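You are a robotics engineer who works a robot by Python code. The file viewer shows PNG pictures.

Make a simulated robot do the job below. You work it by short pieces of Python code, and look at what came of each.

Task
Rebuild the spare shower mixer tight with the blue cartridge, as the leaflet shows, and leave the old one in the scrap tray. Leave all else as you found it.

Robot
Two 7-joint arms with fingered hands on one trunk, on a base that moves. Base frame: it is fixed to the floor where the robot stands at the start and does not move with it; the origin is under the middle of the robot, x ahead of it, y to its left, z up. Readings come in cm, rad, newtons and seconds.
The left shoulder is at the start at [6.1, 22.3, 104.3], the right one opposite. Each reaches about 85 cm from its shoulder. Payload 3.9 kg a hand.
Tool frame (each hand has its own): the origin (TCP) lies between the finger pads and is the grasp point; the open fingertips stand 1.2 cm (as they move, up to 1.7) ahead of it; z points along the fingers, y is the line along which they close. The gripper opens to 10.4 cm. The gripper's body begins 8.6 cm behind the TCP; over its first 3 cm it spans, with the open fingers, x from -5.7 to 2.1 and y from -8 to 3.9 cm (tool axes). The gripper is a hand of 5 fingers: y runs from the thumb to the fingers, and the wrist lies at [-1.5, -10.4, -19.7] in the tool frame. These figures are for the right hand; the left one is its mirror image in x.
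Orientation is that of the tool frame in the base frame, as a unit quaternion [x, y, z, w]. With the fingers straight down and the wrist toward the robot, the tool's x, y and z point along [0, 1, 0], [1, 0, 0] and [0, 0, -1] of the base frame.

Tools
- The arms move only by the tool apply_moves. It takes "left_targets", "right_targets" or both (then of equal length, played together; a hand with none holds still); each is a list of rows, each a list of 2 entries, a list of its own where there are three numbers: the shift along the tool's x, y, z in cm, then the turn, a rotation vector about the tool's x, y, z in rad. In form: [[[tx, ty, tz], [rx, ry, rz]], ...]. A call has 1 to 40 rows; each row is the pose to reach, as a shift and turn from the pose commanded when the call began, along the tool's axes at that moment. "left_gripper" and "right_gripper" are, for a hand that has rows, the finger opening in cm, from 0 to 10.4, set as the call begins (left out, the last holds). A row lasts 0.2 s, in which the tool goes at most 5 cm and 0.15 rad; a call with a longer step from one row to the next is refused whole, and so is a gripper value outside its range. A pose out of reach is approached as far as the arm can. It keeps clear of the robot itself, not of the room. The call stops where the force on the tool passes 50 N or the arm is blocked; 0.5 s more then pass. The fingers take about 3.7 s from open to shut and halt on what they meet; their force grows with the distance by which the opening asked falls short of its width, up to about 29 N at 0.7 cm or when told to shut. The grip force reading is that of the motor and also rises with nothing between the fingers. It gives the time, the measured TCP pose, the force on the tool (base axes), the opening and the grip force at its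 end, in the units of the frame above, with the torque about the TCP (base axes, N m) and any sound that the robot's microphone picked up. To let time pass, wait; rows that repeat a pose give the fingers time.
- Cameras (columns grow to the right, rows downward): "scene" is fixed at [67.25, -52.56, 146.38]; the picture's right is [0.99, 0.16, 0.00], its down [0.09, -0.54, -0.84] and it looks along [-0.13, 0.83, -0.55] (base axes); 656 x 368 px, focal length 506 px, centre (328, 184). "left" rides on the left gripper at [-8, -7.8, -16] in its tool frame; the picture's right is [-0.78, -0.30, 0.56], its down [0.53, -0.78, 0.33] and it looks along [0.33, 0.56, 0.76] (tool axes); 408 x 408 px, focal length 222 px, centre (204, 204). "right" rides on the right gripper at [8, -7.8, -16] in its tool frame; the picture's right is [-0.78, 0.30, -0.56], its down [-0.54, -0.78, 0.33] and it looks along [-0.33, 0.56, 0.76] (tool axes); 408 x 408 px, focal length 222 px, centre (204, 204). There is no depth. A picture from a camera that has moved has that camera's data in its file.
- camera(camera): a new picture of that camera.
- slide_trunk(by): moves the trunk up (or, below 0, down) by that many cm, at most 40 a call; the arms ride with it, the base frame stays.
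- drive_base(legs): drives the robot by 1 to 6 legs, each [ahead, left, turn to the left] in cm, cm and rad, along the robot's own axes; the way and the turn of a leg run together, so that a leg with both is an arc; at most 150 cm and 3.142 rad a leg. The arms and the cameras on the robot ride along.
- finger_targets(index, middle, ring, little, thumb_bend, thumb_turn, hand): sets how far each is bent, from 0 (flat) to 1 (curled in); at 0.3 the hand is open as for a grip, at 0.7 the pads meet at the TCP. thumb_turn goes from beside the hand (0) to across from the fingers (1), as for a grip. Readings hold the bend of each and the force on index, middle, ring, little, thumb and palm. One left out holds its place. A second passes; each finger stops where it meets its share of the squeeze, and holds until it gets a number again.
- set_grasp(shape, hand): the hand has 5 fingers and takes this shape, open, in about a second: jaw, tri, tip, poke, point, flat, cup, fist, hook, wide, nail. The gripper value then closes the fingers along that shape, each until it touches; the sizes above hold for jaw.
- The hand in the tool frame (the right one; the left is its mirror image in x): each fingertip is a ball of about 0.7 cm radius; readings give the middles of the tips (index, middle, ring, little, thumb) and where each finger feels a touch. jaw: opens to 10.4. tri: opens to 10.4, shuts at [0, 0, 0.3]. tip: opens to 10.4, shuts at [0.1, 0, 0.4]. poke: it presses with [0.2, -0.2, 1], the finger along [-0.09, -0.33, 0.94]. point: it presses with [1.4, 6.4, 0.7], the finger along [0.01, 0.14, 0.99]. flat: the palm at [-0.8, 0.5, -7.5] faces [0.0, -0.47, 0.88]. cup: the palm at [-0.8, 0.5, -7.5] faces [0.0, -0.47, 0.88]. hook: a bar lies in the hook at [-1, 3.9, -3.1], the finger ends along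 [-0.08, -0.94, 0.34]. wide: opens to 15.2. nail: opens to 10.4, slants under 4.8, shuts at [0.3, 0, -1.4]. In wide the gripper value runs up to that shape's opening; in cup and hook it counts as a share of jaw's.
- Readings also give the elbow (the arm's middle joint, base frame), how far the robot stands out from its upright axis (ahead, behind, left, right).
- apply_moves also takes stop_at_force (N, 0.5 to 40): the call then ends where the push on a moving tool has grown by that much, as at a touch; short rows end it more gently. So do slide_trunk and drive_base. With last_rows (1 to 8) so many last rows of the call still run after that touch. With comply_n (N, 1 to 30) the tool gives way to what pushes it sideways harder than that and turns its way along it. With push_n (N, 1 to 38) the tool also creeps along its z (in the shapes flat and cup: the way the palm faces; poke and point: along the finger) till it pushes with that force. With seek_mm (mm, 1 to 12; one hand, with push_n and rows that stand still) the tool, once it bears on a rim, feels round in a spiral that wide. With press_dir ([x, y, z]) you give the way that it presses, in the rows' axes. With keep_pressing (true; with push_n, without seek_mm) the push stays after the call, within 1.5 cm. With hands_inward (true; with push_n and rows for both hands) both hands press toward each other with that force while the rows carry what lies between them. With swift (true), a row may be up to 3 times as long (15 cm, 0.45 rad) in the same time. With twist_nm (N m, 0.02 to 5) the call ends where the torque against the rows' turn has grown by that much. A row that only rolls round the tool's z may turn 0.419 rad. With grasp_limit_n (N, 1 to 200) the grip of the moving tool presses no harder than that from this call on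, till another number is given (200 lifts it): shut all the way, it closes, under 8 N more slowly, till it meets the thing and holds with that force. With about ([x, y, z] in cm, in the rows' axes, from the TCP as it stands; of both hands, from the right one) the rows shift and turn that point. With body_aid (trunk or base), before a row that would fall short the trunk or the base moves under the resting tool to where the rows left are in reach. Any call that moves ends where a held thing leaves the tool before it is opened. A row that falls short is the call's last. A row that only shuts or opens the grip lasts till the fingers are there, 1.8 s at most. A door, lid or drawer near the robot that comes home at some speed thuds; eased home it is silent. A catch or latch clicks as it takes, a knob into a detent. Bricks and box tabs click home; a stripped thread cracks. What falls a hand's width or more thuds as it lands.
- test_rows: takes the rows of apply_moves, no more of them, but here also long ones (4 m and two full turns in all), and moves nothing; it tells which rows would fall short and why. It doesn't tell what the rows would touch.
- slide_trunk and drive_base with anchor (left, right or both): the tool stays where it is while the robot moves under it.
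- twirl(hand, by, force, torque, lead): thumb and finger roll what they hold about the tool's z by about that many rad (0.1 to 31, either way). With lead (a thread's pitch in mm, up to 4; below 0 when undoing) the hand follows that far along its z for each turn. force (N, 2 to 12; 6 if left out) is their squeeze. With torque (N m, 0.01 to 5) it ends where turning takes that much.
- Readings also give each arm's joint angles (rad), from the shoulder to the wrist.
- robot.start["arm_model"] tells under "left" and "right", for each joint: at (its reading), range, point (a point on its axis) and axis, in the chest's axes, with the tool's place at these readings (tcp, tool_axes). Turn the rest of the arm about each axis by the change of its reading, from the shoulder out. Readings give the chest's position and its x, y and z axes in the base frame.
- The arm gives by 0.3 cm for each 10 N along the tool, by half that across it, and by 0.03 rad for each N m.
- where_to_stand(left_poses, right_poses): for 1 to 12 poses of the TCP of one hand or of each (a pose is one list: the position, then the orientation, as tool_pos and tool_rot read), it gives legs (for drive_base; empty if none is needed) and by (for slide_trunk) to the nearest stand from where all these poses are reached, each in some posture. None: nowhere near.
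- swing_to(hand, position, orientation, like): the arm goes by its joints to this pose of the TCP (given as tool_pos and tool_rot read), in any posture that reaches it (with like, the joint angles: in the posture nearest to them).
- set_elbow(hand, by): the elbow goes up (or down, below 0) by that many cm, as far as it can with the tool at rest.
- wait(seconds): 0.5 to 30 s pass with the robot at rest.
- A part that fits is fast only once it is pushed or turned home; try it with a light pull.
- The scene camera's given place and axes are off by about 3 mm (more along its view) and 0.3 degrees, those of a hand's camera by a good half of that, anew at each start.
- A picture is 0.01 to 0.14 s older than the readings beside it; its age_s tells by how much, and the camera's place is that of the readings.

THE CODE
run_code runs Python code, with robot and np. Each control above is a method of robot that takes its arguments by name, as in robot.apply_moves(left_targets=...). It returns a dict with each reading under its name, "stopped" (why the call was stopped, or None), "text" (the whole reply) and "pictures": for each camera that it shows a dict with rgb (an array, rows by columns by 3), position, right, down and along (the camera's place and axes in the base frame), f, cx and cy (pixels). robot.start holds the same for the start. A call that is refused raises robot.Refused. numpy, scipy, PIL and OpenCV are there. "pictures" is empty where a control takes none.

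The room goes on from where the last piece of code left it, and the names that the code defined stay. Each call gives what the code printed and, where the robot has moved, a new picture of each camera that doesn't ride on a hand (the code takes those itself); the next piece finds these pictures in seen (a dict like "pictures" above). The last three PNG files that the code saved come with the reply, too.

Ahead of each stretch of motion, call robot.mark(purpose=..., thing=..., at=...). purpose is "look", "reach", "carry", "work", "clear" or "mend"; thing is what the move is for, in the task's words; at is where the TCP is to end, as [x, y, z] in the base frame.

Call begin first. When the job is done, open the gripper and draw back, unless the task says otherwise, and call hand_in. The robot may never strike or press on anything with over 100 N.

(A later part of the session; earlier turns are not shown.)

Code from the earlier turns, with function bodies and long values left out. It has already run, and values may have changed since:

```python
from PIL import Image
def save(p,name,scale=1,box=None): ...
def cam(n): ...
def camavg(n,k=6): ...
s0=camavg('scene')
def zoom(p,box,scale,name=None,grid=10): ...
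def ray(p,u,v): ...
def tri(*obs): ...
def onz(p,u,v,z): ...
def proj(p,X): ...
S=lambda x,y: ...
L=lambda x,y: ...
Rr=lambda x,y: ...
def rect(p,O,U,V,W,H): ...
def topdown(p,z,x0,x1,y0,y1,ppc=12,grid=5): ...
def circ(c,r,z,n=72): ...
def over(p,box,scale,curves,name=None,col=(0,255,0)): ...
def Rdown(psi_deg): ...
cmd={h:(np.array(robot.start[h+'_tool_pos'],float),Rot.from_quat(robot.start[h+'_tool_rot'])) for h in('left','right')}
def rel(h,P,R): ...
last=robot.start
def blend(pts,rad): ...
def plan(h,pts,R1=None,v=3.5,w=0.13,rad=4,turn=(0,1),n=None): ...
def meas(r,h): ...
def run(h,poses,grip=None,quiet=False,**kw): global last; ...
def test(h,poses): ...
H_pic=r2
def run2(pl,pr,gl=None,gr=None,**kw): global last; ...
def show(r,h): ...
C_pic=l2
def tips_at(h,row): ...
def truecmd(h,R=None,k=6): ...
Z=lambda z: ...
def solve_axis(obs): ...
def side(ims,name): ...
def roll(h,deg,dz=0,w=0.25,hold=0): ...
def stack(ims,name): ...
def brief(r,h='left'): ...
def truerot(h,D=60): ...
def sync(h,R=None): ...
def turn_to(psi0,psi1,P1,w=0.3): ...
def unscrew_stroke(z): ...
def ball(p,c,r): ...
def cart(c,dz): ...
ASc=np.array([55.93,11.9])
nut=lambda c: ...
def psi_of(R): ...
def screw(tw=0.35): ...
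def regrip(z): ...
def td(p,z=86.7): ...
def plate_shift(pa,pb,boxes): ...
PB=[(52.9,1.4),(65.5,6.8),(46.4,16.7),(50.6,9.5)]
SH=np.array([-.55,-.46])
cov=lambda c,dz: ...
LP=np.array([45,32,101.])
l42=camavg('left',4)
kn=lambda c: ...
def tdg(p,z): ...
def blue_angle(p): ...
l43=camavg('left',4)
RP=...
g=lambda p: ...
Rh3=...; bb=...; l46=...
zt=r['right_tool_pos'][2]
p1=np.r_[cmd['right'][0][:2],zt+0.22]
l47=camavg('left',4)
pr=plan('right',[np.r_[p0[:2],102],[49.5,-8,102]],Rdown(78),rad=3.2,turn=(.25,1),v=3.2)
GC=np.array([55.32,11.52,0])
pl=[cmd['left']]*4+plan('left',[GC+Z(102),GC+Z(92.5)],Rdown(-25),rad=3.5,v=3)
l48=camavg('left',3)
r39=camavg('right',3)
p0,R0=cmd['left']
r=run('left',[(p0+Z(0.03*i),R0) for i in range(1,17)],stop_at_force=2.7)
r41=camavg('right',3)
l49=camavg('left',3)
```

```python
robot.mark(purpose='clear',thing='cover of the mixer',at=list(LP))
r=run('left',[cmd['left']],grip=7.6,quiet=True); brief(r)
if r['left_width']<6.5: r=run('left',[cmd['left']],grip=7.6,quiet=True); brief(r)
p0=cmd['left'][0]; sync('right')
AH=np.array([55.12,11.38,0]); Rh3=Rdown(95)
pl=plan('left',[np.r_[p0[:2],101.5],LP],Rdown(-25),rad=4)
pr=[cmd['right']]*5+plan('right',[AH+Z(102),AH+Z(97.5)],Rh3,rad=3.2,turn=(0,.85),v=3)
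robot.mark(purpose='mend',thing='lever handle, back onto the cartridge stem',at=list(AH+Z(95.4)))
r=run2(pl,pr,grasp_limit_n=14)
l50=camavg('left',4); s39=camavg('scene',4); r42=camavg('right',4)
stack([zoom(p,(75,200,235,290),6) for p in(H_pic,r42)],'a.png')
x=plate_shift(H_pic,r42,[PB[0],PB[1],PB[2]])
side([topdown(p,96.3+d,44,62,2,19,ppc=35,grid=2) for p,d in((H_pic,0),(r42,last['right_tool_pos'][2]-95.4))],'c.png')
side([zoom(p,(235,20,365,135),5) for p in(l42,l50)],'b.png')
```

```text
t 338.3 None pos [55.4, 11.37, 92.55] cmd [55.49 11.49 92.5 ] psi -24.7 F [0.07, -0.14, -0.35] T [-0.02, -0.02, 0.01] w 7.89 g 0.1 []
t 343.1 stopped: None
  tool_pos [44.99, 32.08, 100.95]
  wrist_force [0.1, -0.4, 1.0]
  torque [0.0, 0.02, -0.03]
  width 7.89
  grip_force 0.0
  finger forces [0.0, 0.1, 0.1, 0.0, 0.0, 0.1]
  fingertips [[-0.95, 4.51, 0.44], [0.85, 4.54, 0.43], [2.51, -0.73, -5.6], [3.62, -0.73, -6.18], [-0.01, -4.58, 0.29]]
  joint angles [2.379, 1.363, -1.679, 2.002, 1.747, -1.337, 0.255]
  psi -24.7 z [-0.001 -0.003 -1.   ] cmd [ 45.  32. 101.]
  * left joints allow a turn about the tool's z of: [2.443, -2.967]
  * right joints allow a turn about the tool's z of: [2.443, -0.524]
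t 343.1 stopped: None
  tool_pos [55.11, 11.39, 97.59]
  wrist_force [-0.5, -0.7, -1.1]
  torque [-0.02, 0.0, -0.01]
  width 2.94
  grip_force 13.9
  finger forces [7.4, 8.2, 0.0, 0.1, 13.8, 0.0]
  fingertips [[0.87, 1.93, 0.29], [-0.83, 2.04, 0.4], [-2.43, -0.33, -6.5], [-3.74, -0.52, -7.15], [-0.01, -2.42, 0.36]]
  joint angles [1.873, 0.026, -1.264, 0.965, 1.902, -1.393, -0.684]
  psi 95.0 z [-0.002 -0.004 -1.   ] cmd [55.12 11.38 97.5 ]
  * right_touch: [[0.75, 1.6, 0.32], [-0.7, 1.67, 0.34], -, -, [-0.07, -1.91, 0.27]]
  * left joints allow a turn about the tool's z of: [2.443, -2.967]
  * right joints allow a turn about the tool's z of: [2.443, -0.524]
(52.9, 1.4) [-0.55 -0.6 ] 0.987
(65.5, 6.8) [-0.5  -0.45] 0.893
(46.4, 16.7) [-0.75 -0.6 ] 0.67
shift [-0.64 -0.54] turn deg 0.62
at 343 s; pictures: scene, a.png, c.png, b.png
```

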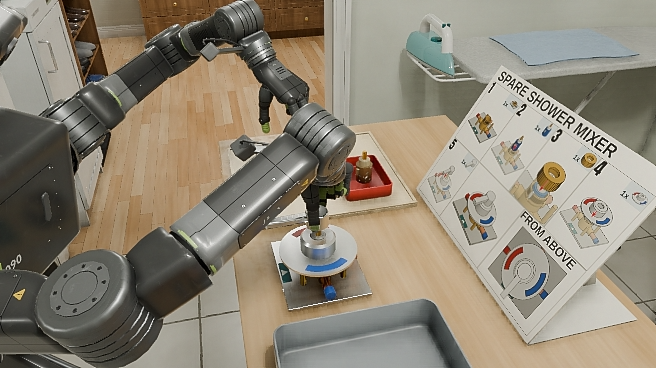

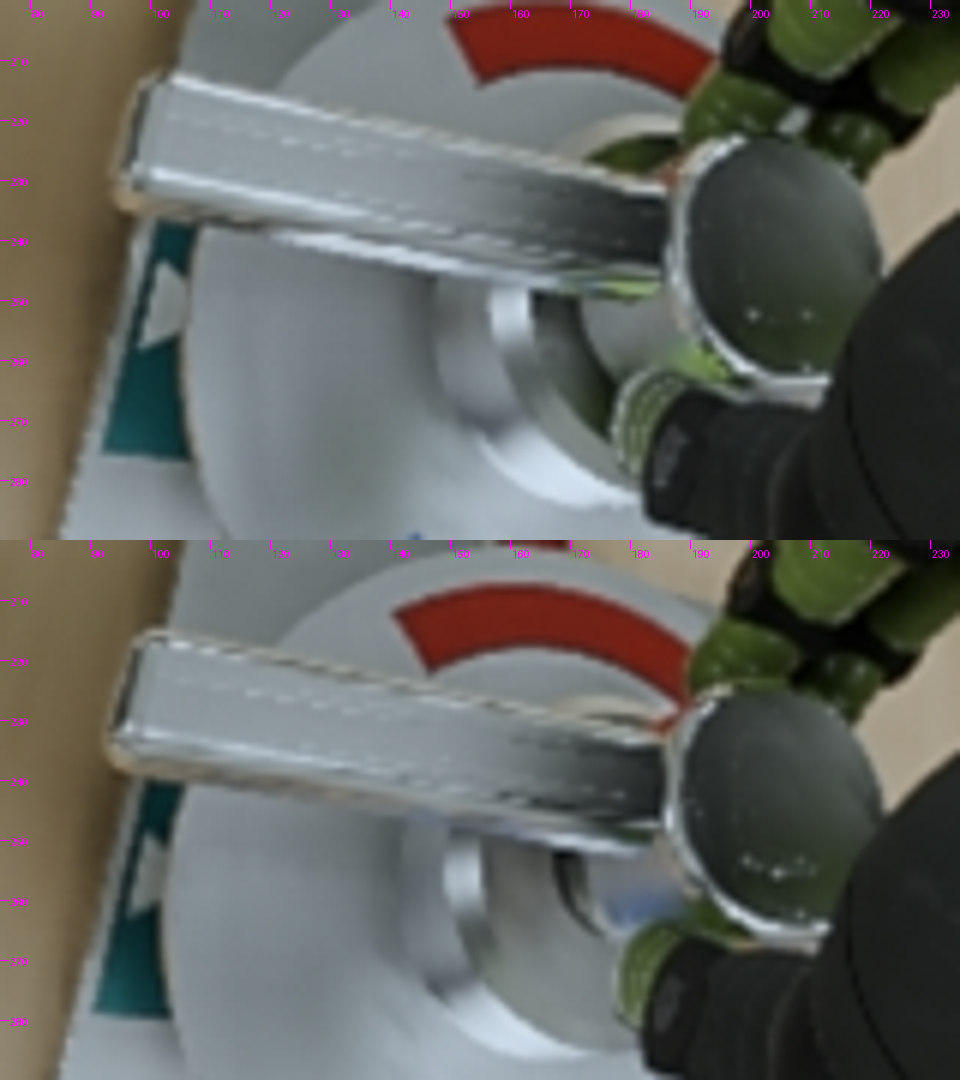

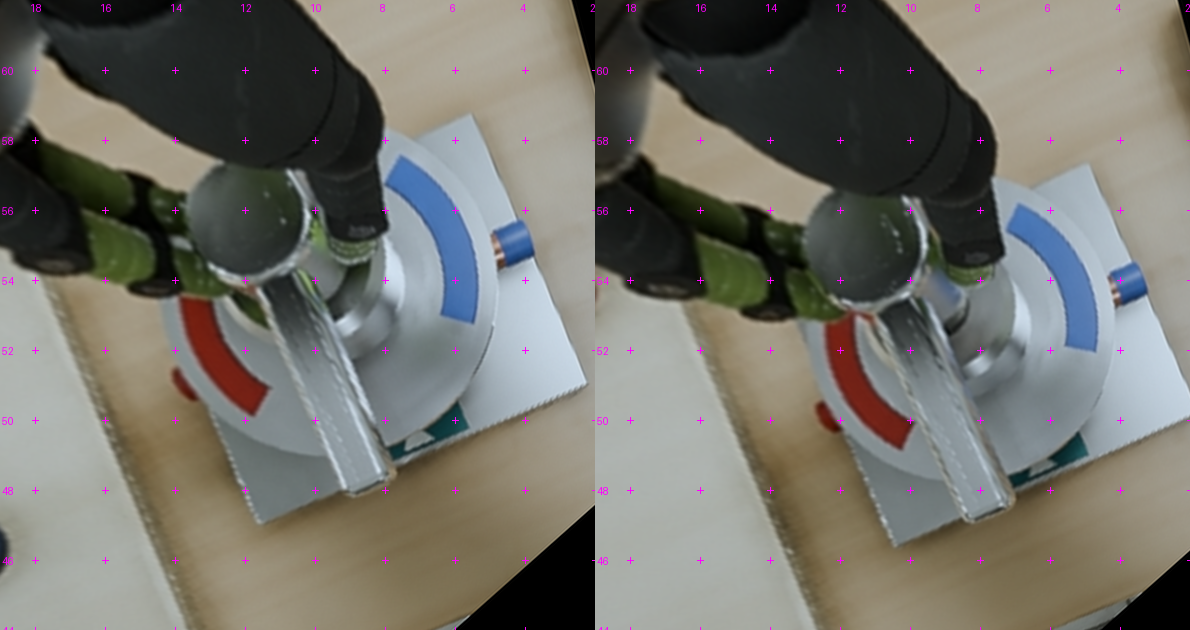

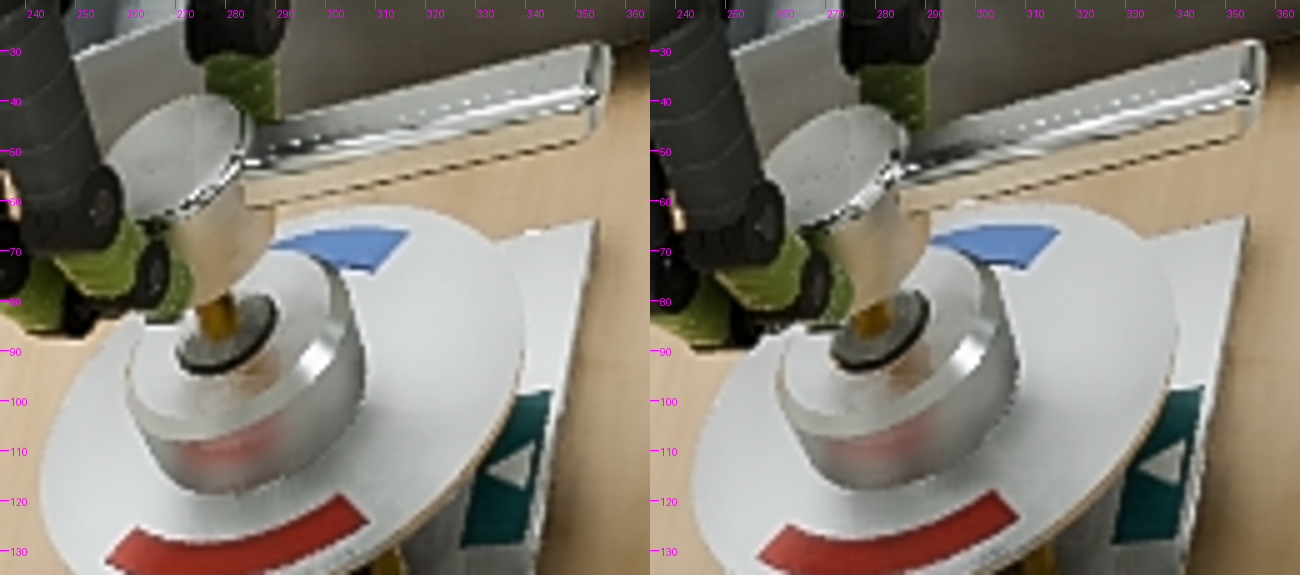

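```python
AH2=AH+[0.02,0.08,0]; Rh3=Rdown(95.6)
pl=[(AH2+Z(z),Rh3) for z in np.arange(97.25,94.5,-0.2)]
r=run('right',pl,stop_at_force=7)
if r['stopped']: sync('right',Rh3)
l51=camavg('left',4); r43=camavg('right',4)
stack([zoom(p,(75,200,235,290),6) for p in(H_pic,r43)],'a.png'); side([zoom(l43,bb,5),zoom(l51,bb,5)],'b.png'); print(cmd['right'][0])
```

```text
t 346.3 stopped: stopped in row 14 (right hand): the force on the tool changed by as much as was asked; the commanded pose now lies on the row's line, as far along as the tool got
  tool_pos [55.05, 11.4, 95.4]
  wrist_force [-0.7, -0.7, 1.0]
  torque [-0.02, 0.0, 0.03]
  width 2.92
  grip_force 13.9
  finger forces [6.6, 7.0, 0.0, 0.0, 13.2, 0.0]
  fingertips [[0.76, 1.98, 0.38], [-0.83, 2.04, 0.4], [-2.43, -0.33, -6.5], [-3.74, -0.52, -7.15], [-0.01, -2.42, 0.36]]
  joint angles [1.843, 0.033, -1.293, 0.983, 1.906, -1.36, -0.703]
  psi 95.7 z [-0.006 -0.006 -1.   ] cmd [55.05 11.4  95.4 ]
  * right_touch: [[0.69, 1.62, 0.35], [-0.74, 1.6, 0.46], -, -, [-0.1, -1.97, 0.35]]
  * right joints allow a turn about the tool's z of: [2.443, -0.524]
  * heard: snap
  * stopped in row 14 (right hand): the force on the tool changed by as much as was asked; the commanded pose now lies on the row's line, as far along as the tool got
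[55.1311143  11.48658636 95.42590703]
at 346 s; pictures: scene, a.png, b.png
```

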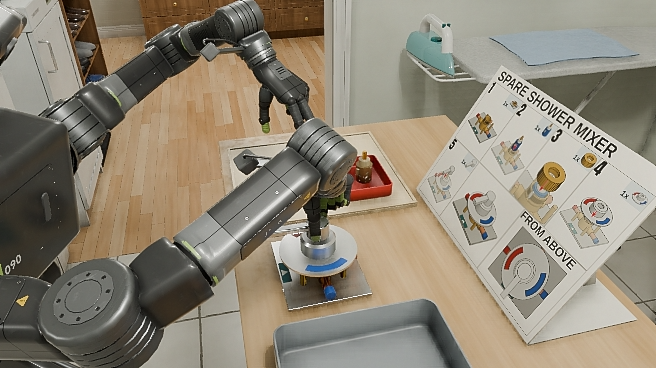

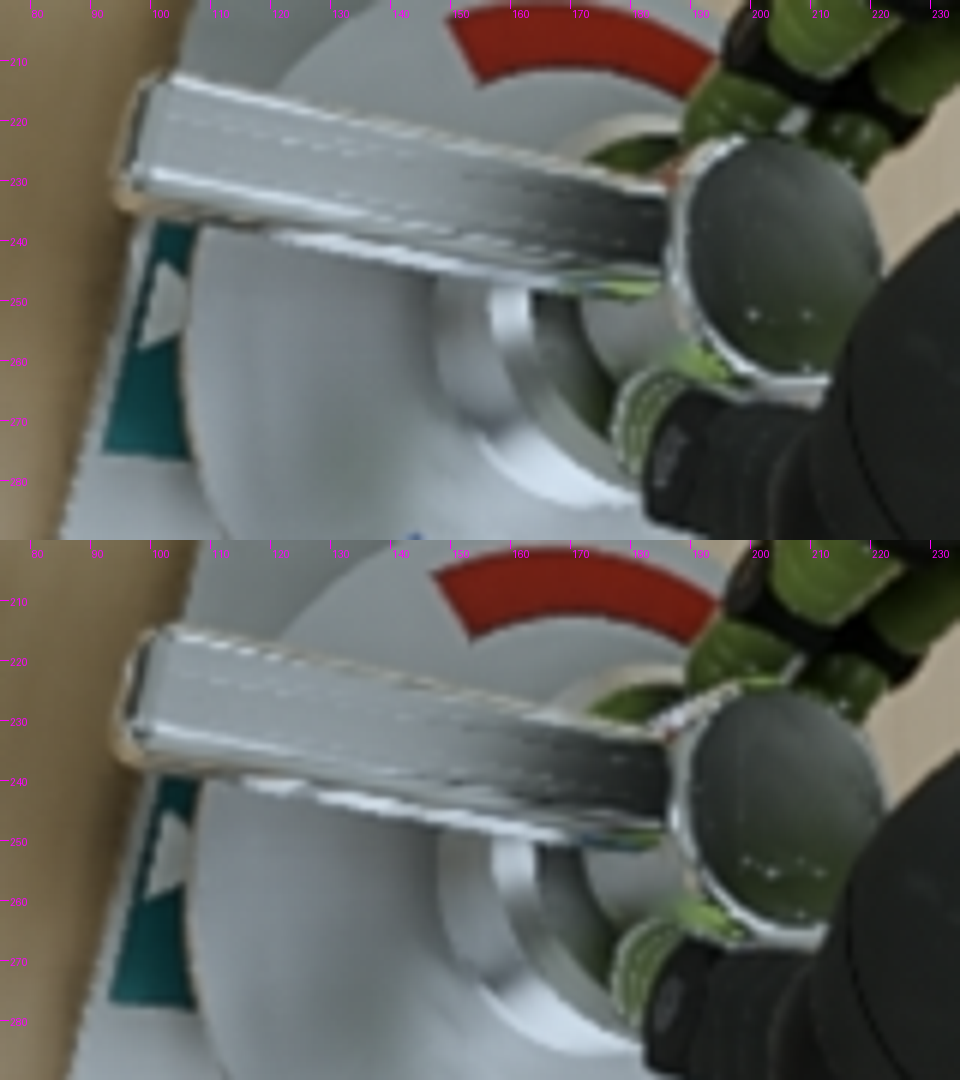

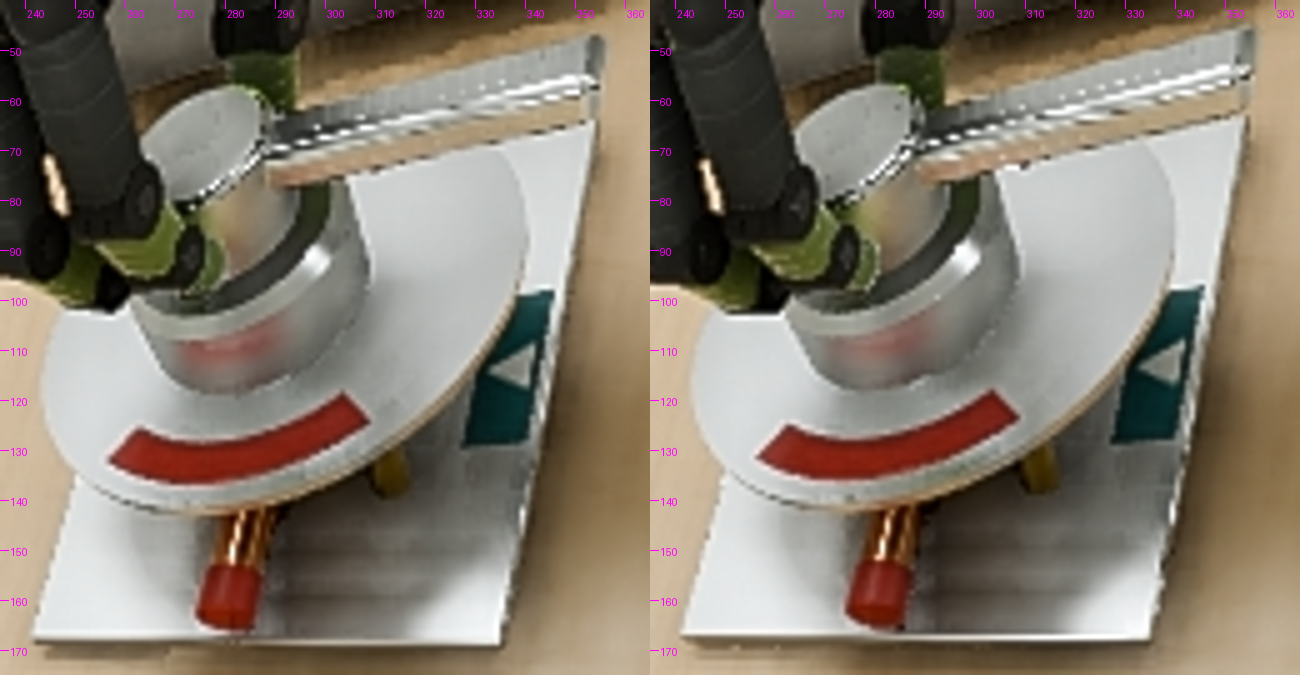

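```python
robot.mark(purpose='work',thing='check the lever handle with a light pull',at=list(cmd['right'][0]))
p0,R0=cmd['right']
r=run('right',[(p0+Z(0.03*i),R0) for i in range(1,13)],stop_at_force=3.0,quiet=True); brief(r,'right')
ok=bool(r['stopped']) and 'heard' not in r['text']
if r['stopped']: sync('right',R0)
if ok:
    robot.mark(purpose='clear',thing='lever handle',at=list(RP))
    r=run('right',[cmd['right']],grip=6.5,quiet=True); brief(r,'right')
l52=camavg('left',4); r44=camavg('right',4)
stack([zoom(p,(75,200,235,290),6) for p in(r43,r44)],'a.png'); side([zoom(l51,bb,5),zoom(l52,bb,5)],'b.png')
```

```text
t 347.9 stopped in row 6 (right hand): the force on the tool changed by as much as was asked; the commanded pose now lies on the row's line, as far along as the tool got pos [55.08, 11.39, 95.45] cmd [55.08 11.39 95.45] psi 95.6 F [-2.3, -0.2, -2.2] T [-0.01, 0.01, 0.04] w 2.86 g 14.2 []
t 349.5 None pos [55.17, 11.39, 95.58] cmd [55.16 11.49 95.45] psi 95.6 F [-0.3, -0.26, -0.37] T [0.0, 0.03, 0.01] w 6.56 g 0.1 []
at 350 s; pictures: scene, a.png, b.png
```

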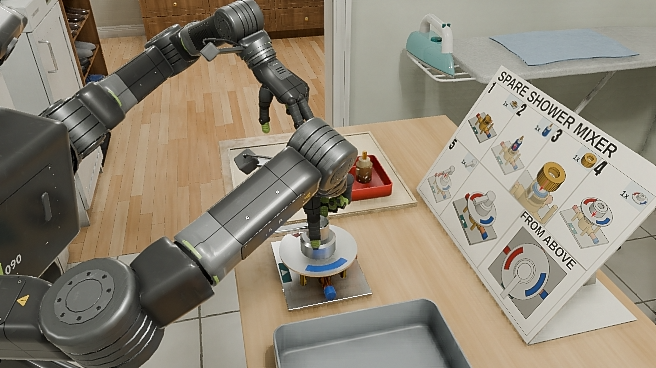

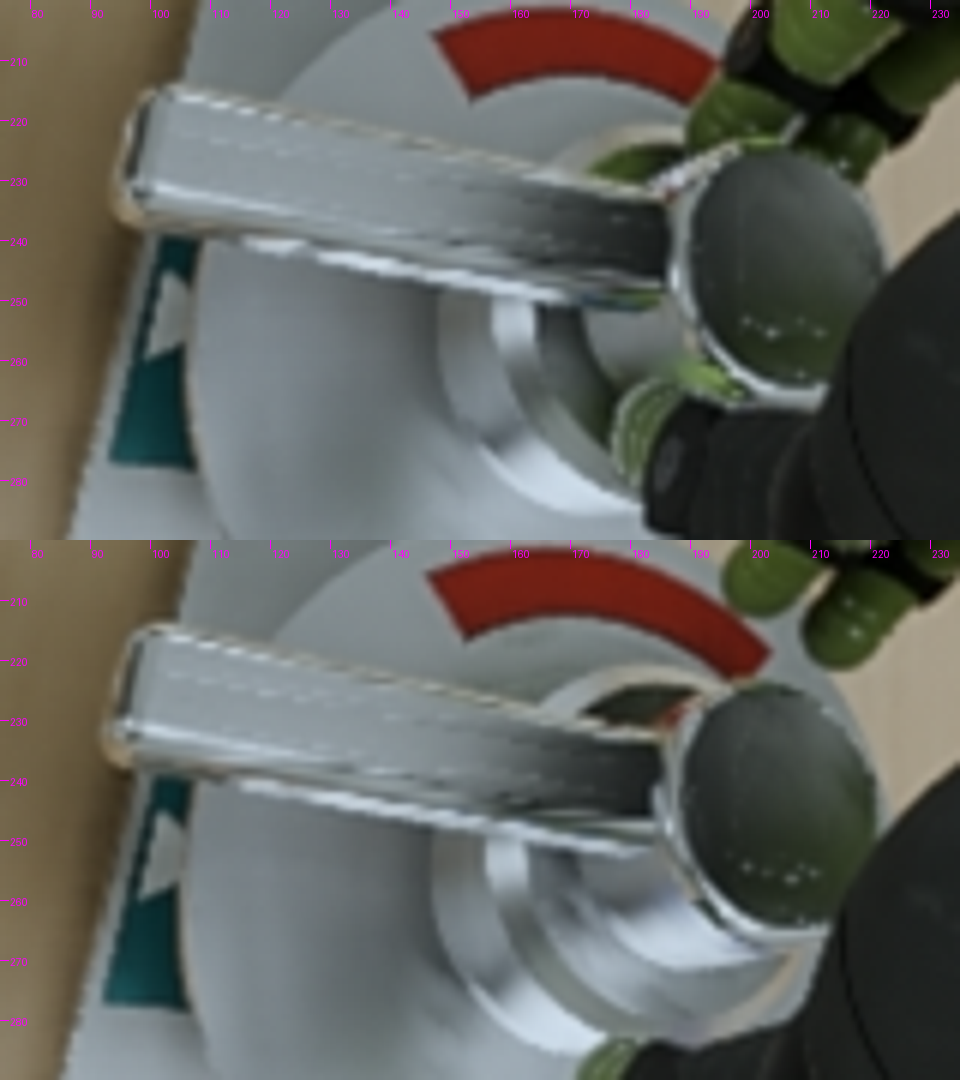

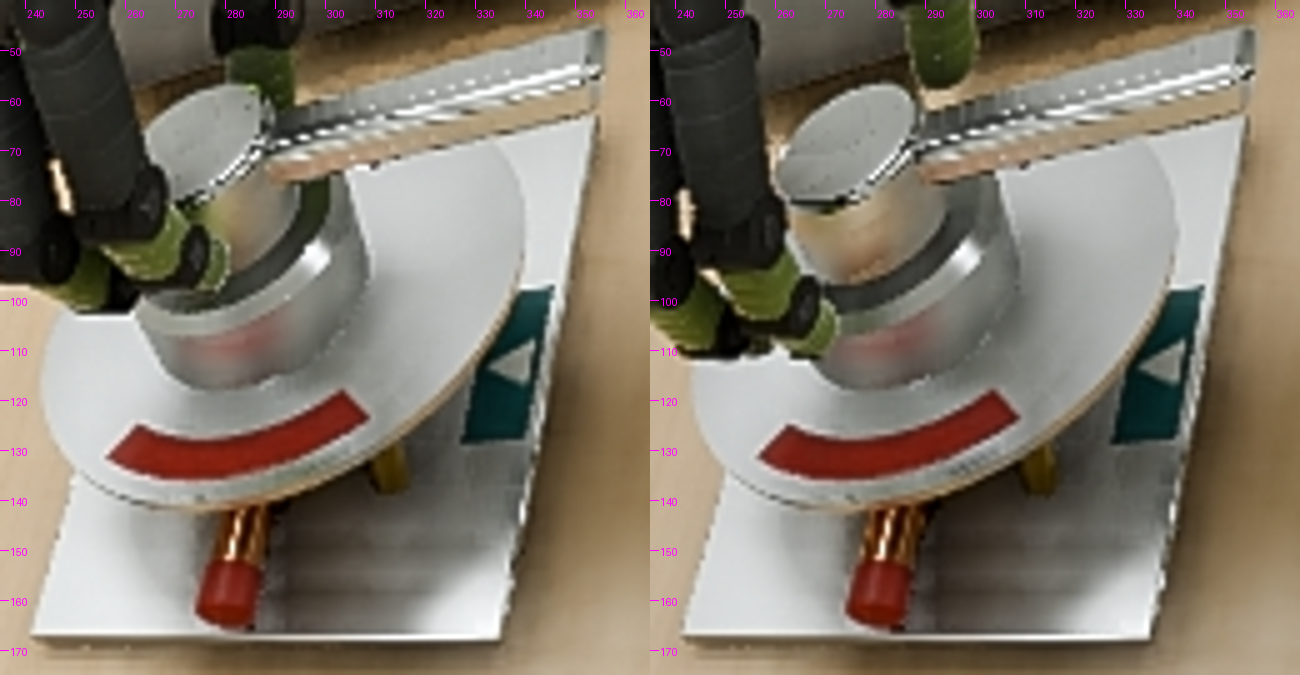

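```python
p0=cmd['right'][0]
r=run('right',plan('right',[p0+Z(8),RP],Rdown(65),rad=4,turn=(.2,1)),grip=9,quiet=True); brief(r,'right')
l53=camavg('left',4); s40=camavg('scene',5); r45=camavg('right',4)
side([over(s0,(265,205,365,280),7,kn(ASc)[:2]+cov(ASc,0)[1:]),over(s40,(261,206,361,281),7,kn(ASc+SH)[:2]+cov(ASc+SH,0)[1:])],'a.png')
side([zoom(l52,bb,5),zoom(l53,bb,5)],'b.png')
stack([Image.fromarray(s0['rgb']),Image.fromarray(s40['rgb'])],'c.png')
x=plate_shift(s0,s40,PB); print(blue_angle(s40))
```

```text
t 352.3 None pos [44.04, -9.13, 109.99] cmd [ 44.  -9. 110.] psi 65.0 F [-0.1, 0.5, 0.4] T [-0.03, -0.03, 0.01] w 9.01 g 0.1 []
(52.9, 1.4) [-0.4 -0.5] 0.951
(65.5, 6.8) [-0.4 -0.3] 0.933
(46.4, 16.7) [-0.65 -0.6 ] 0.912
(50.6, 9.5) [-0.55 -0.55] 0.971
shift [-0.55 -0.45] turn deg 0.95
(27.2, array([57.52,  7.02]), 9.8)
at 352 s; pictures: scene, a.png, b.png, c.png
```

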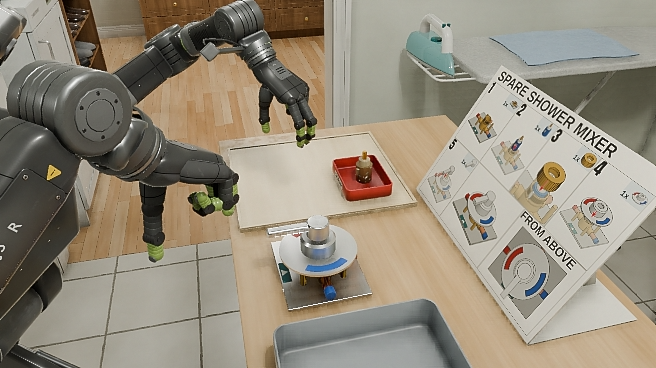

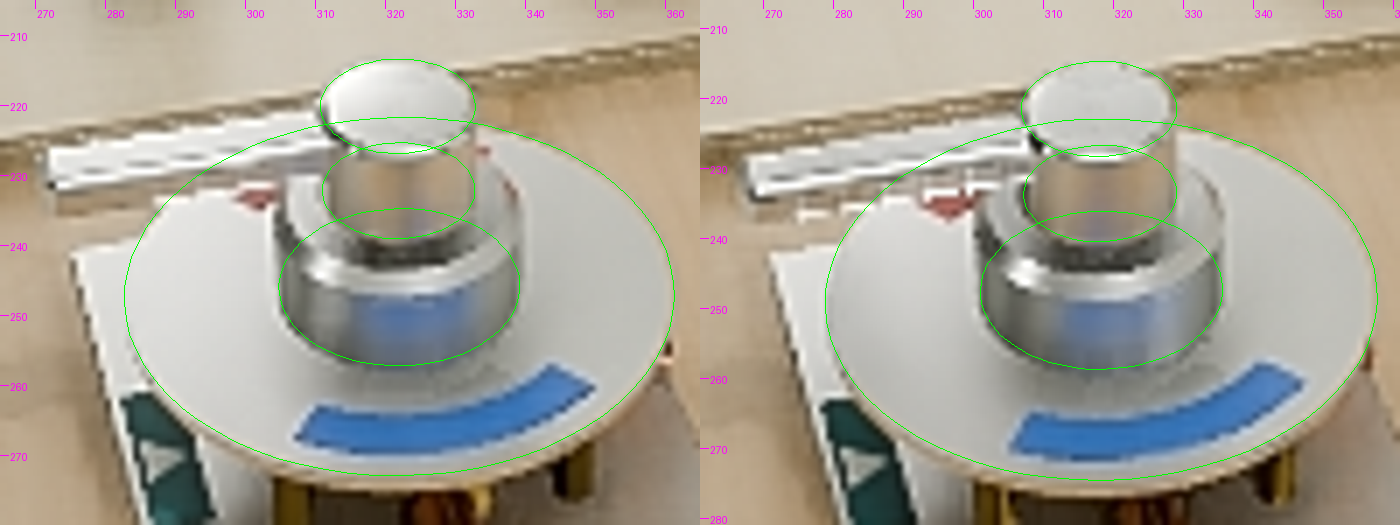

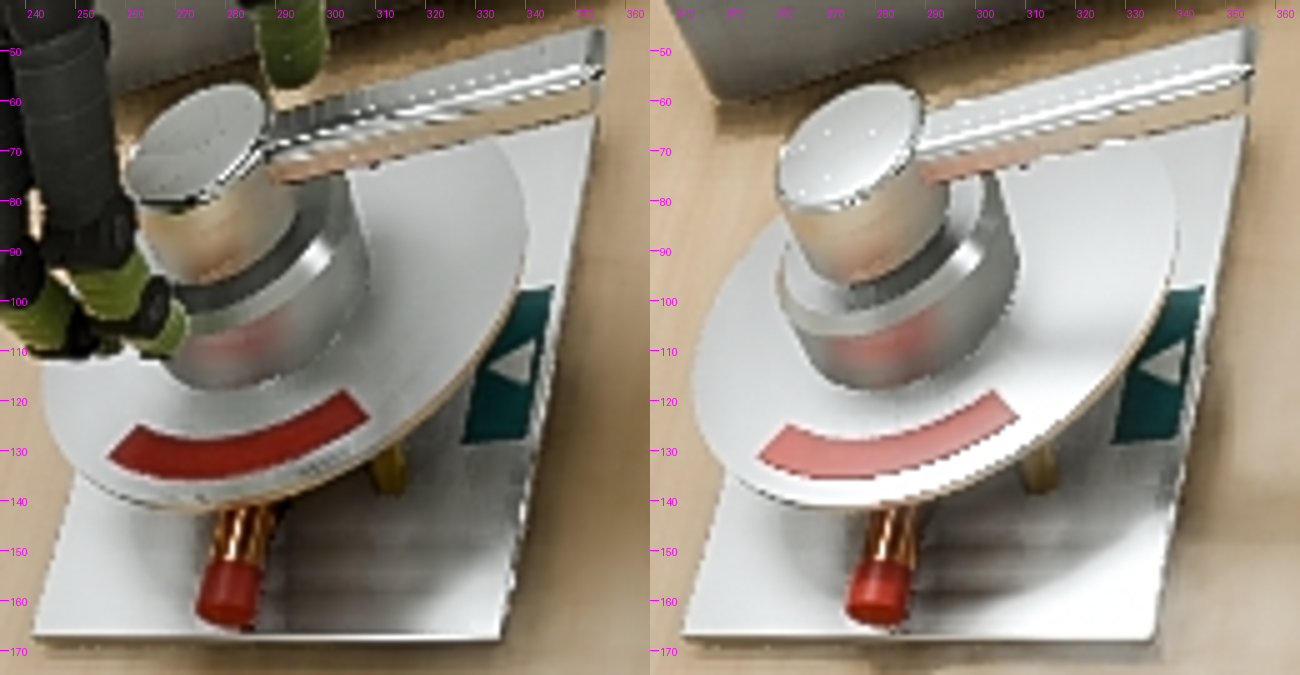

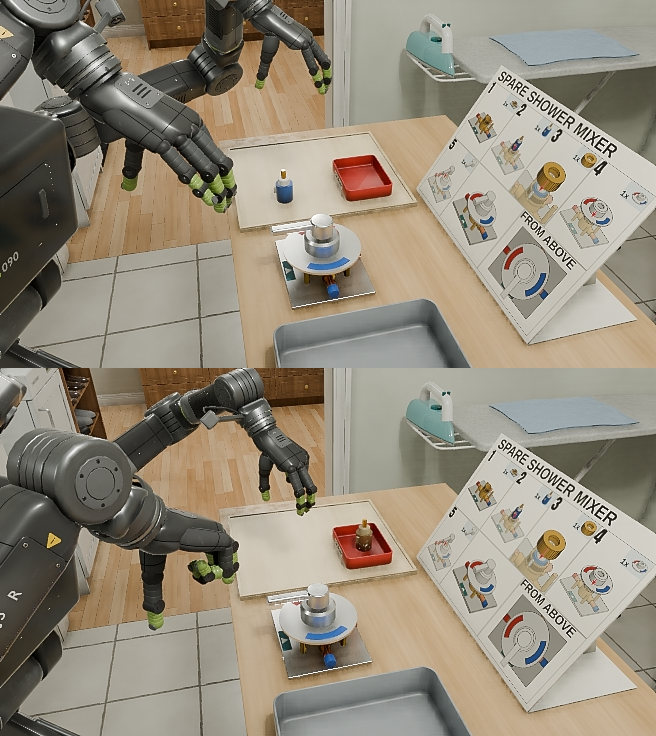

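Request:
hand_in()

```text
Handed in.
```

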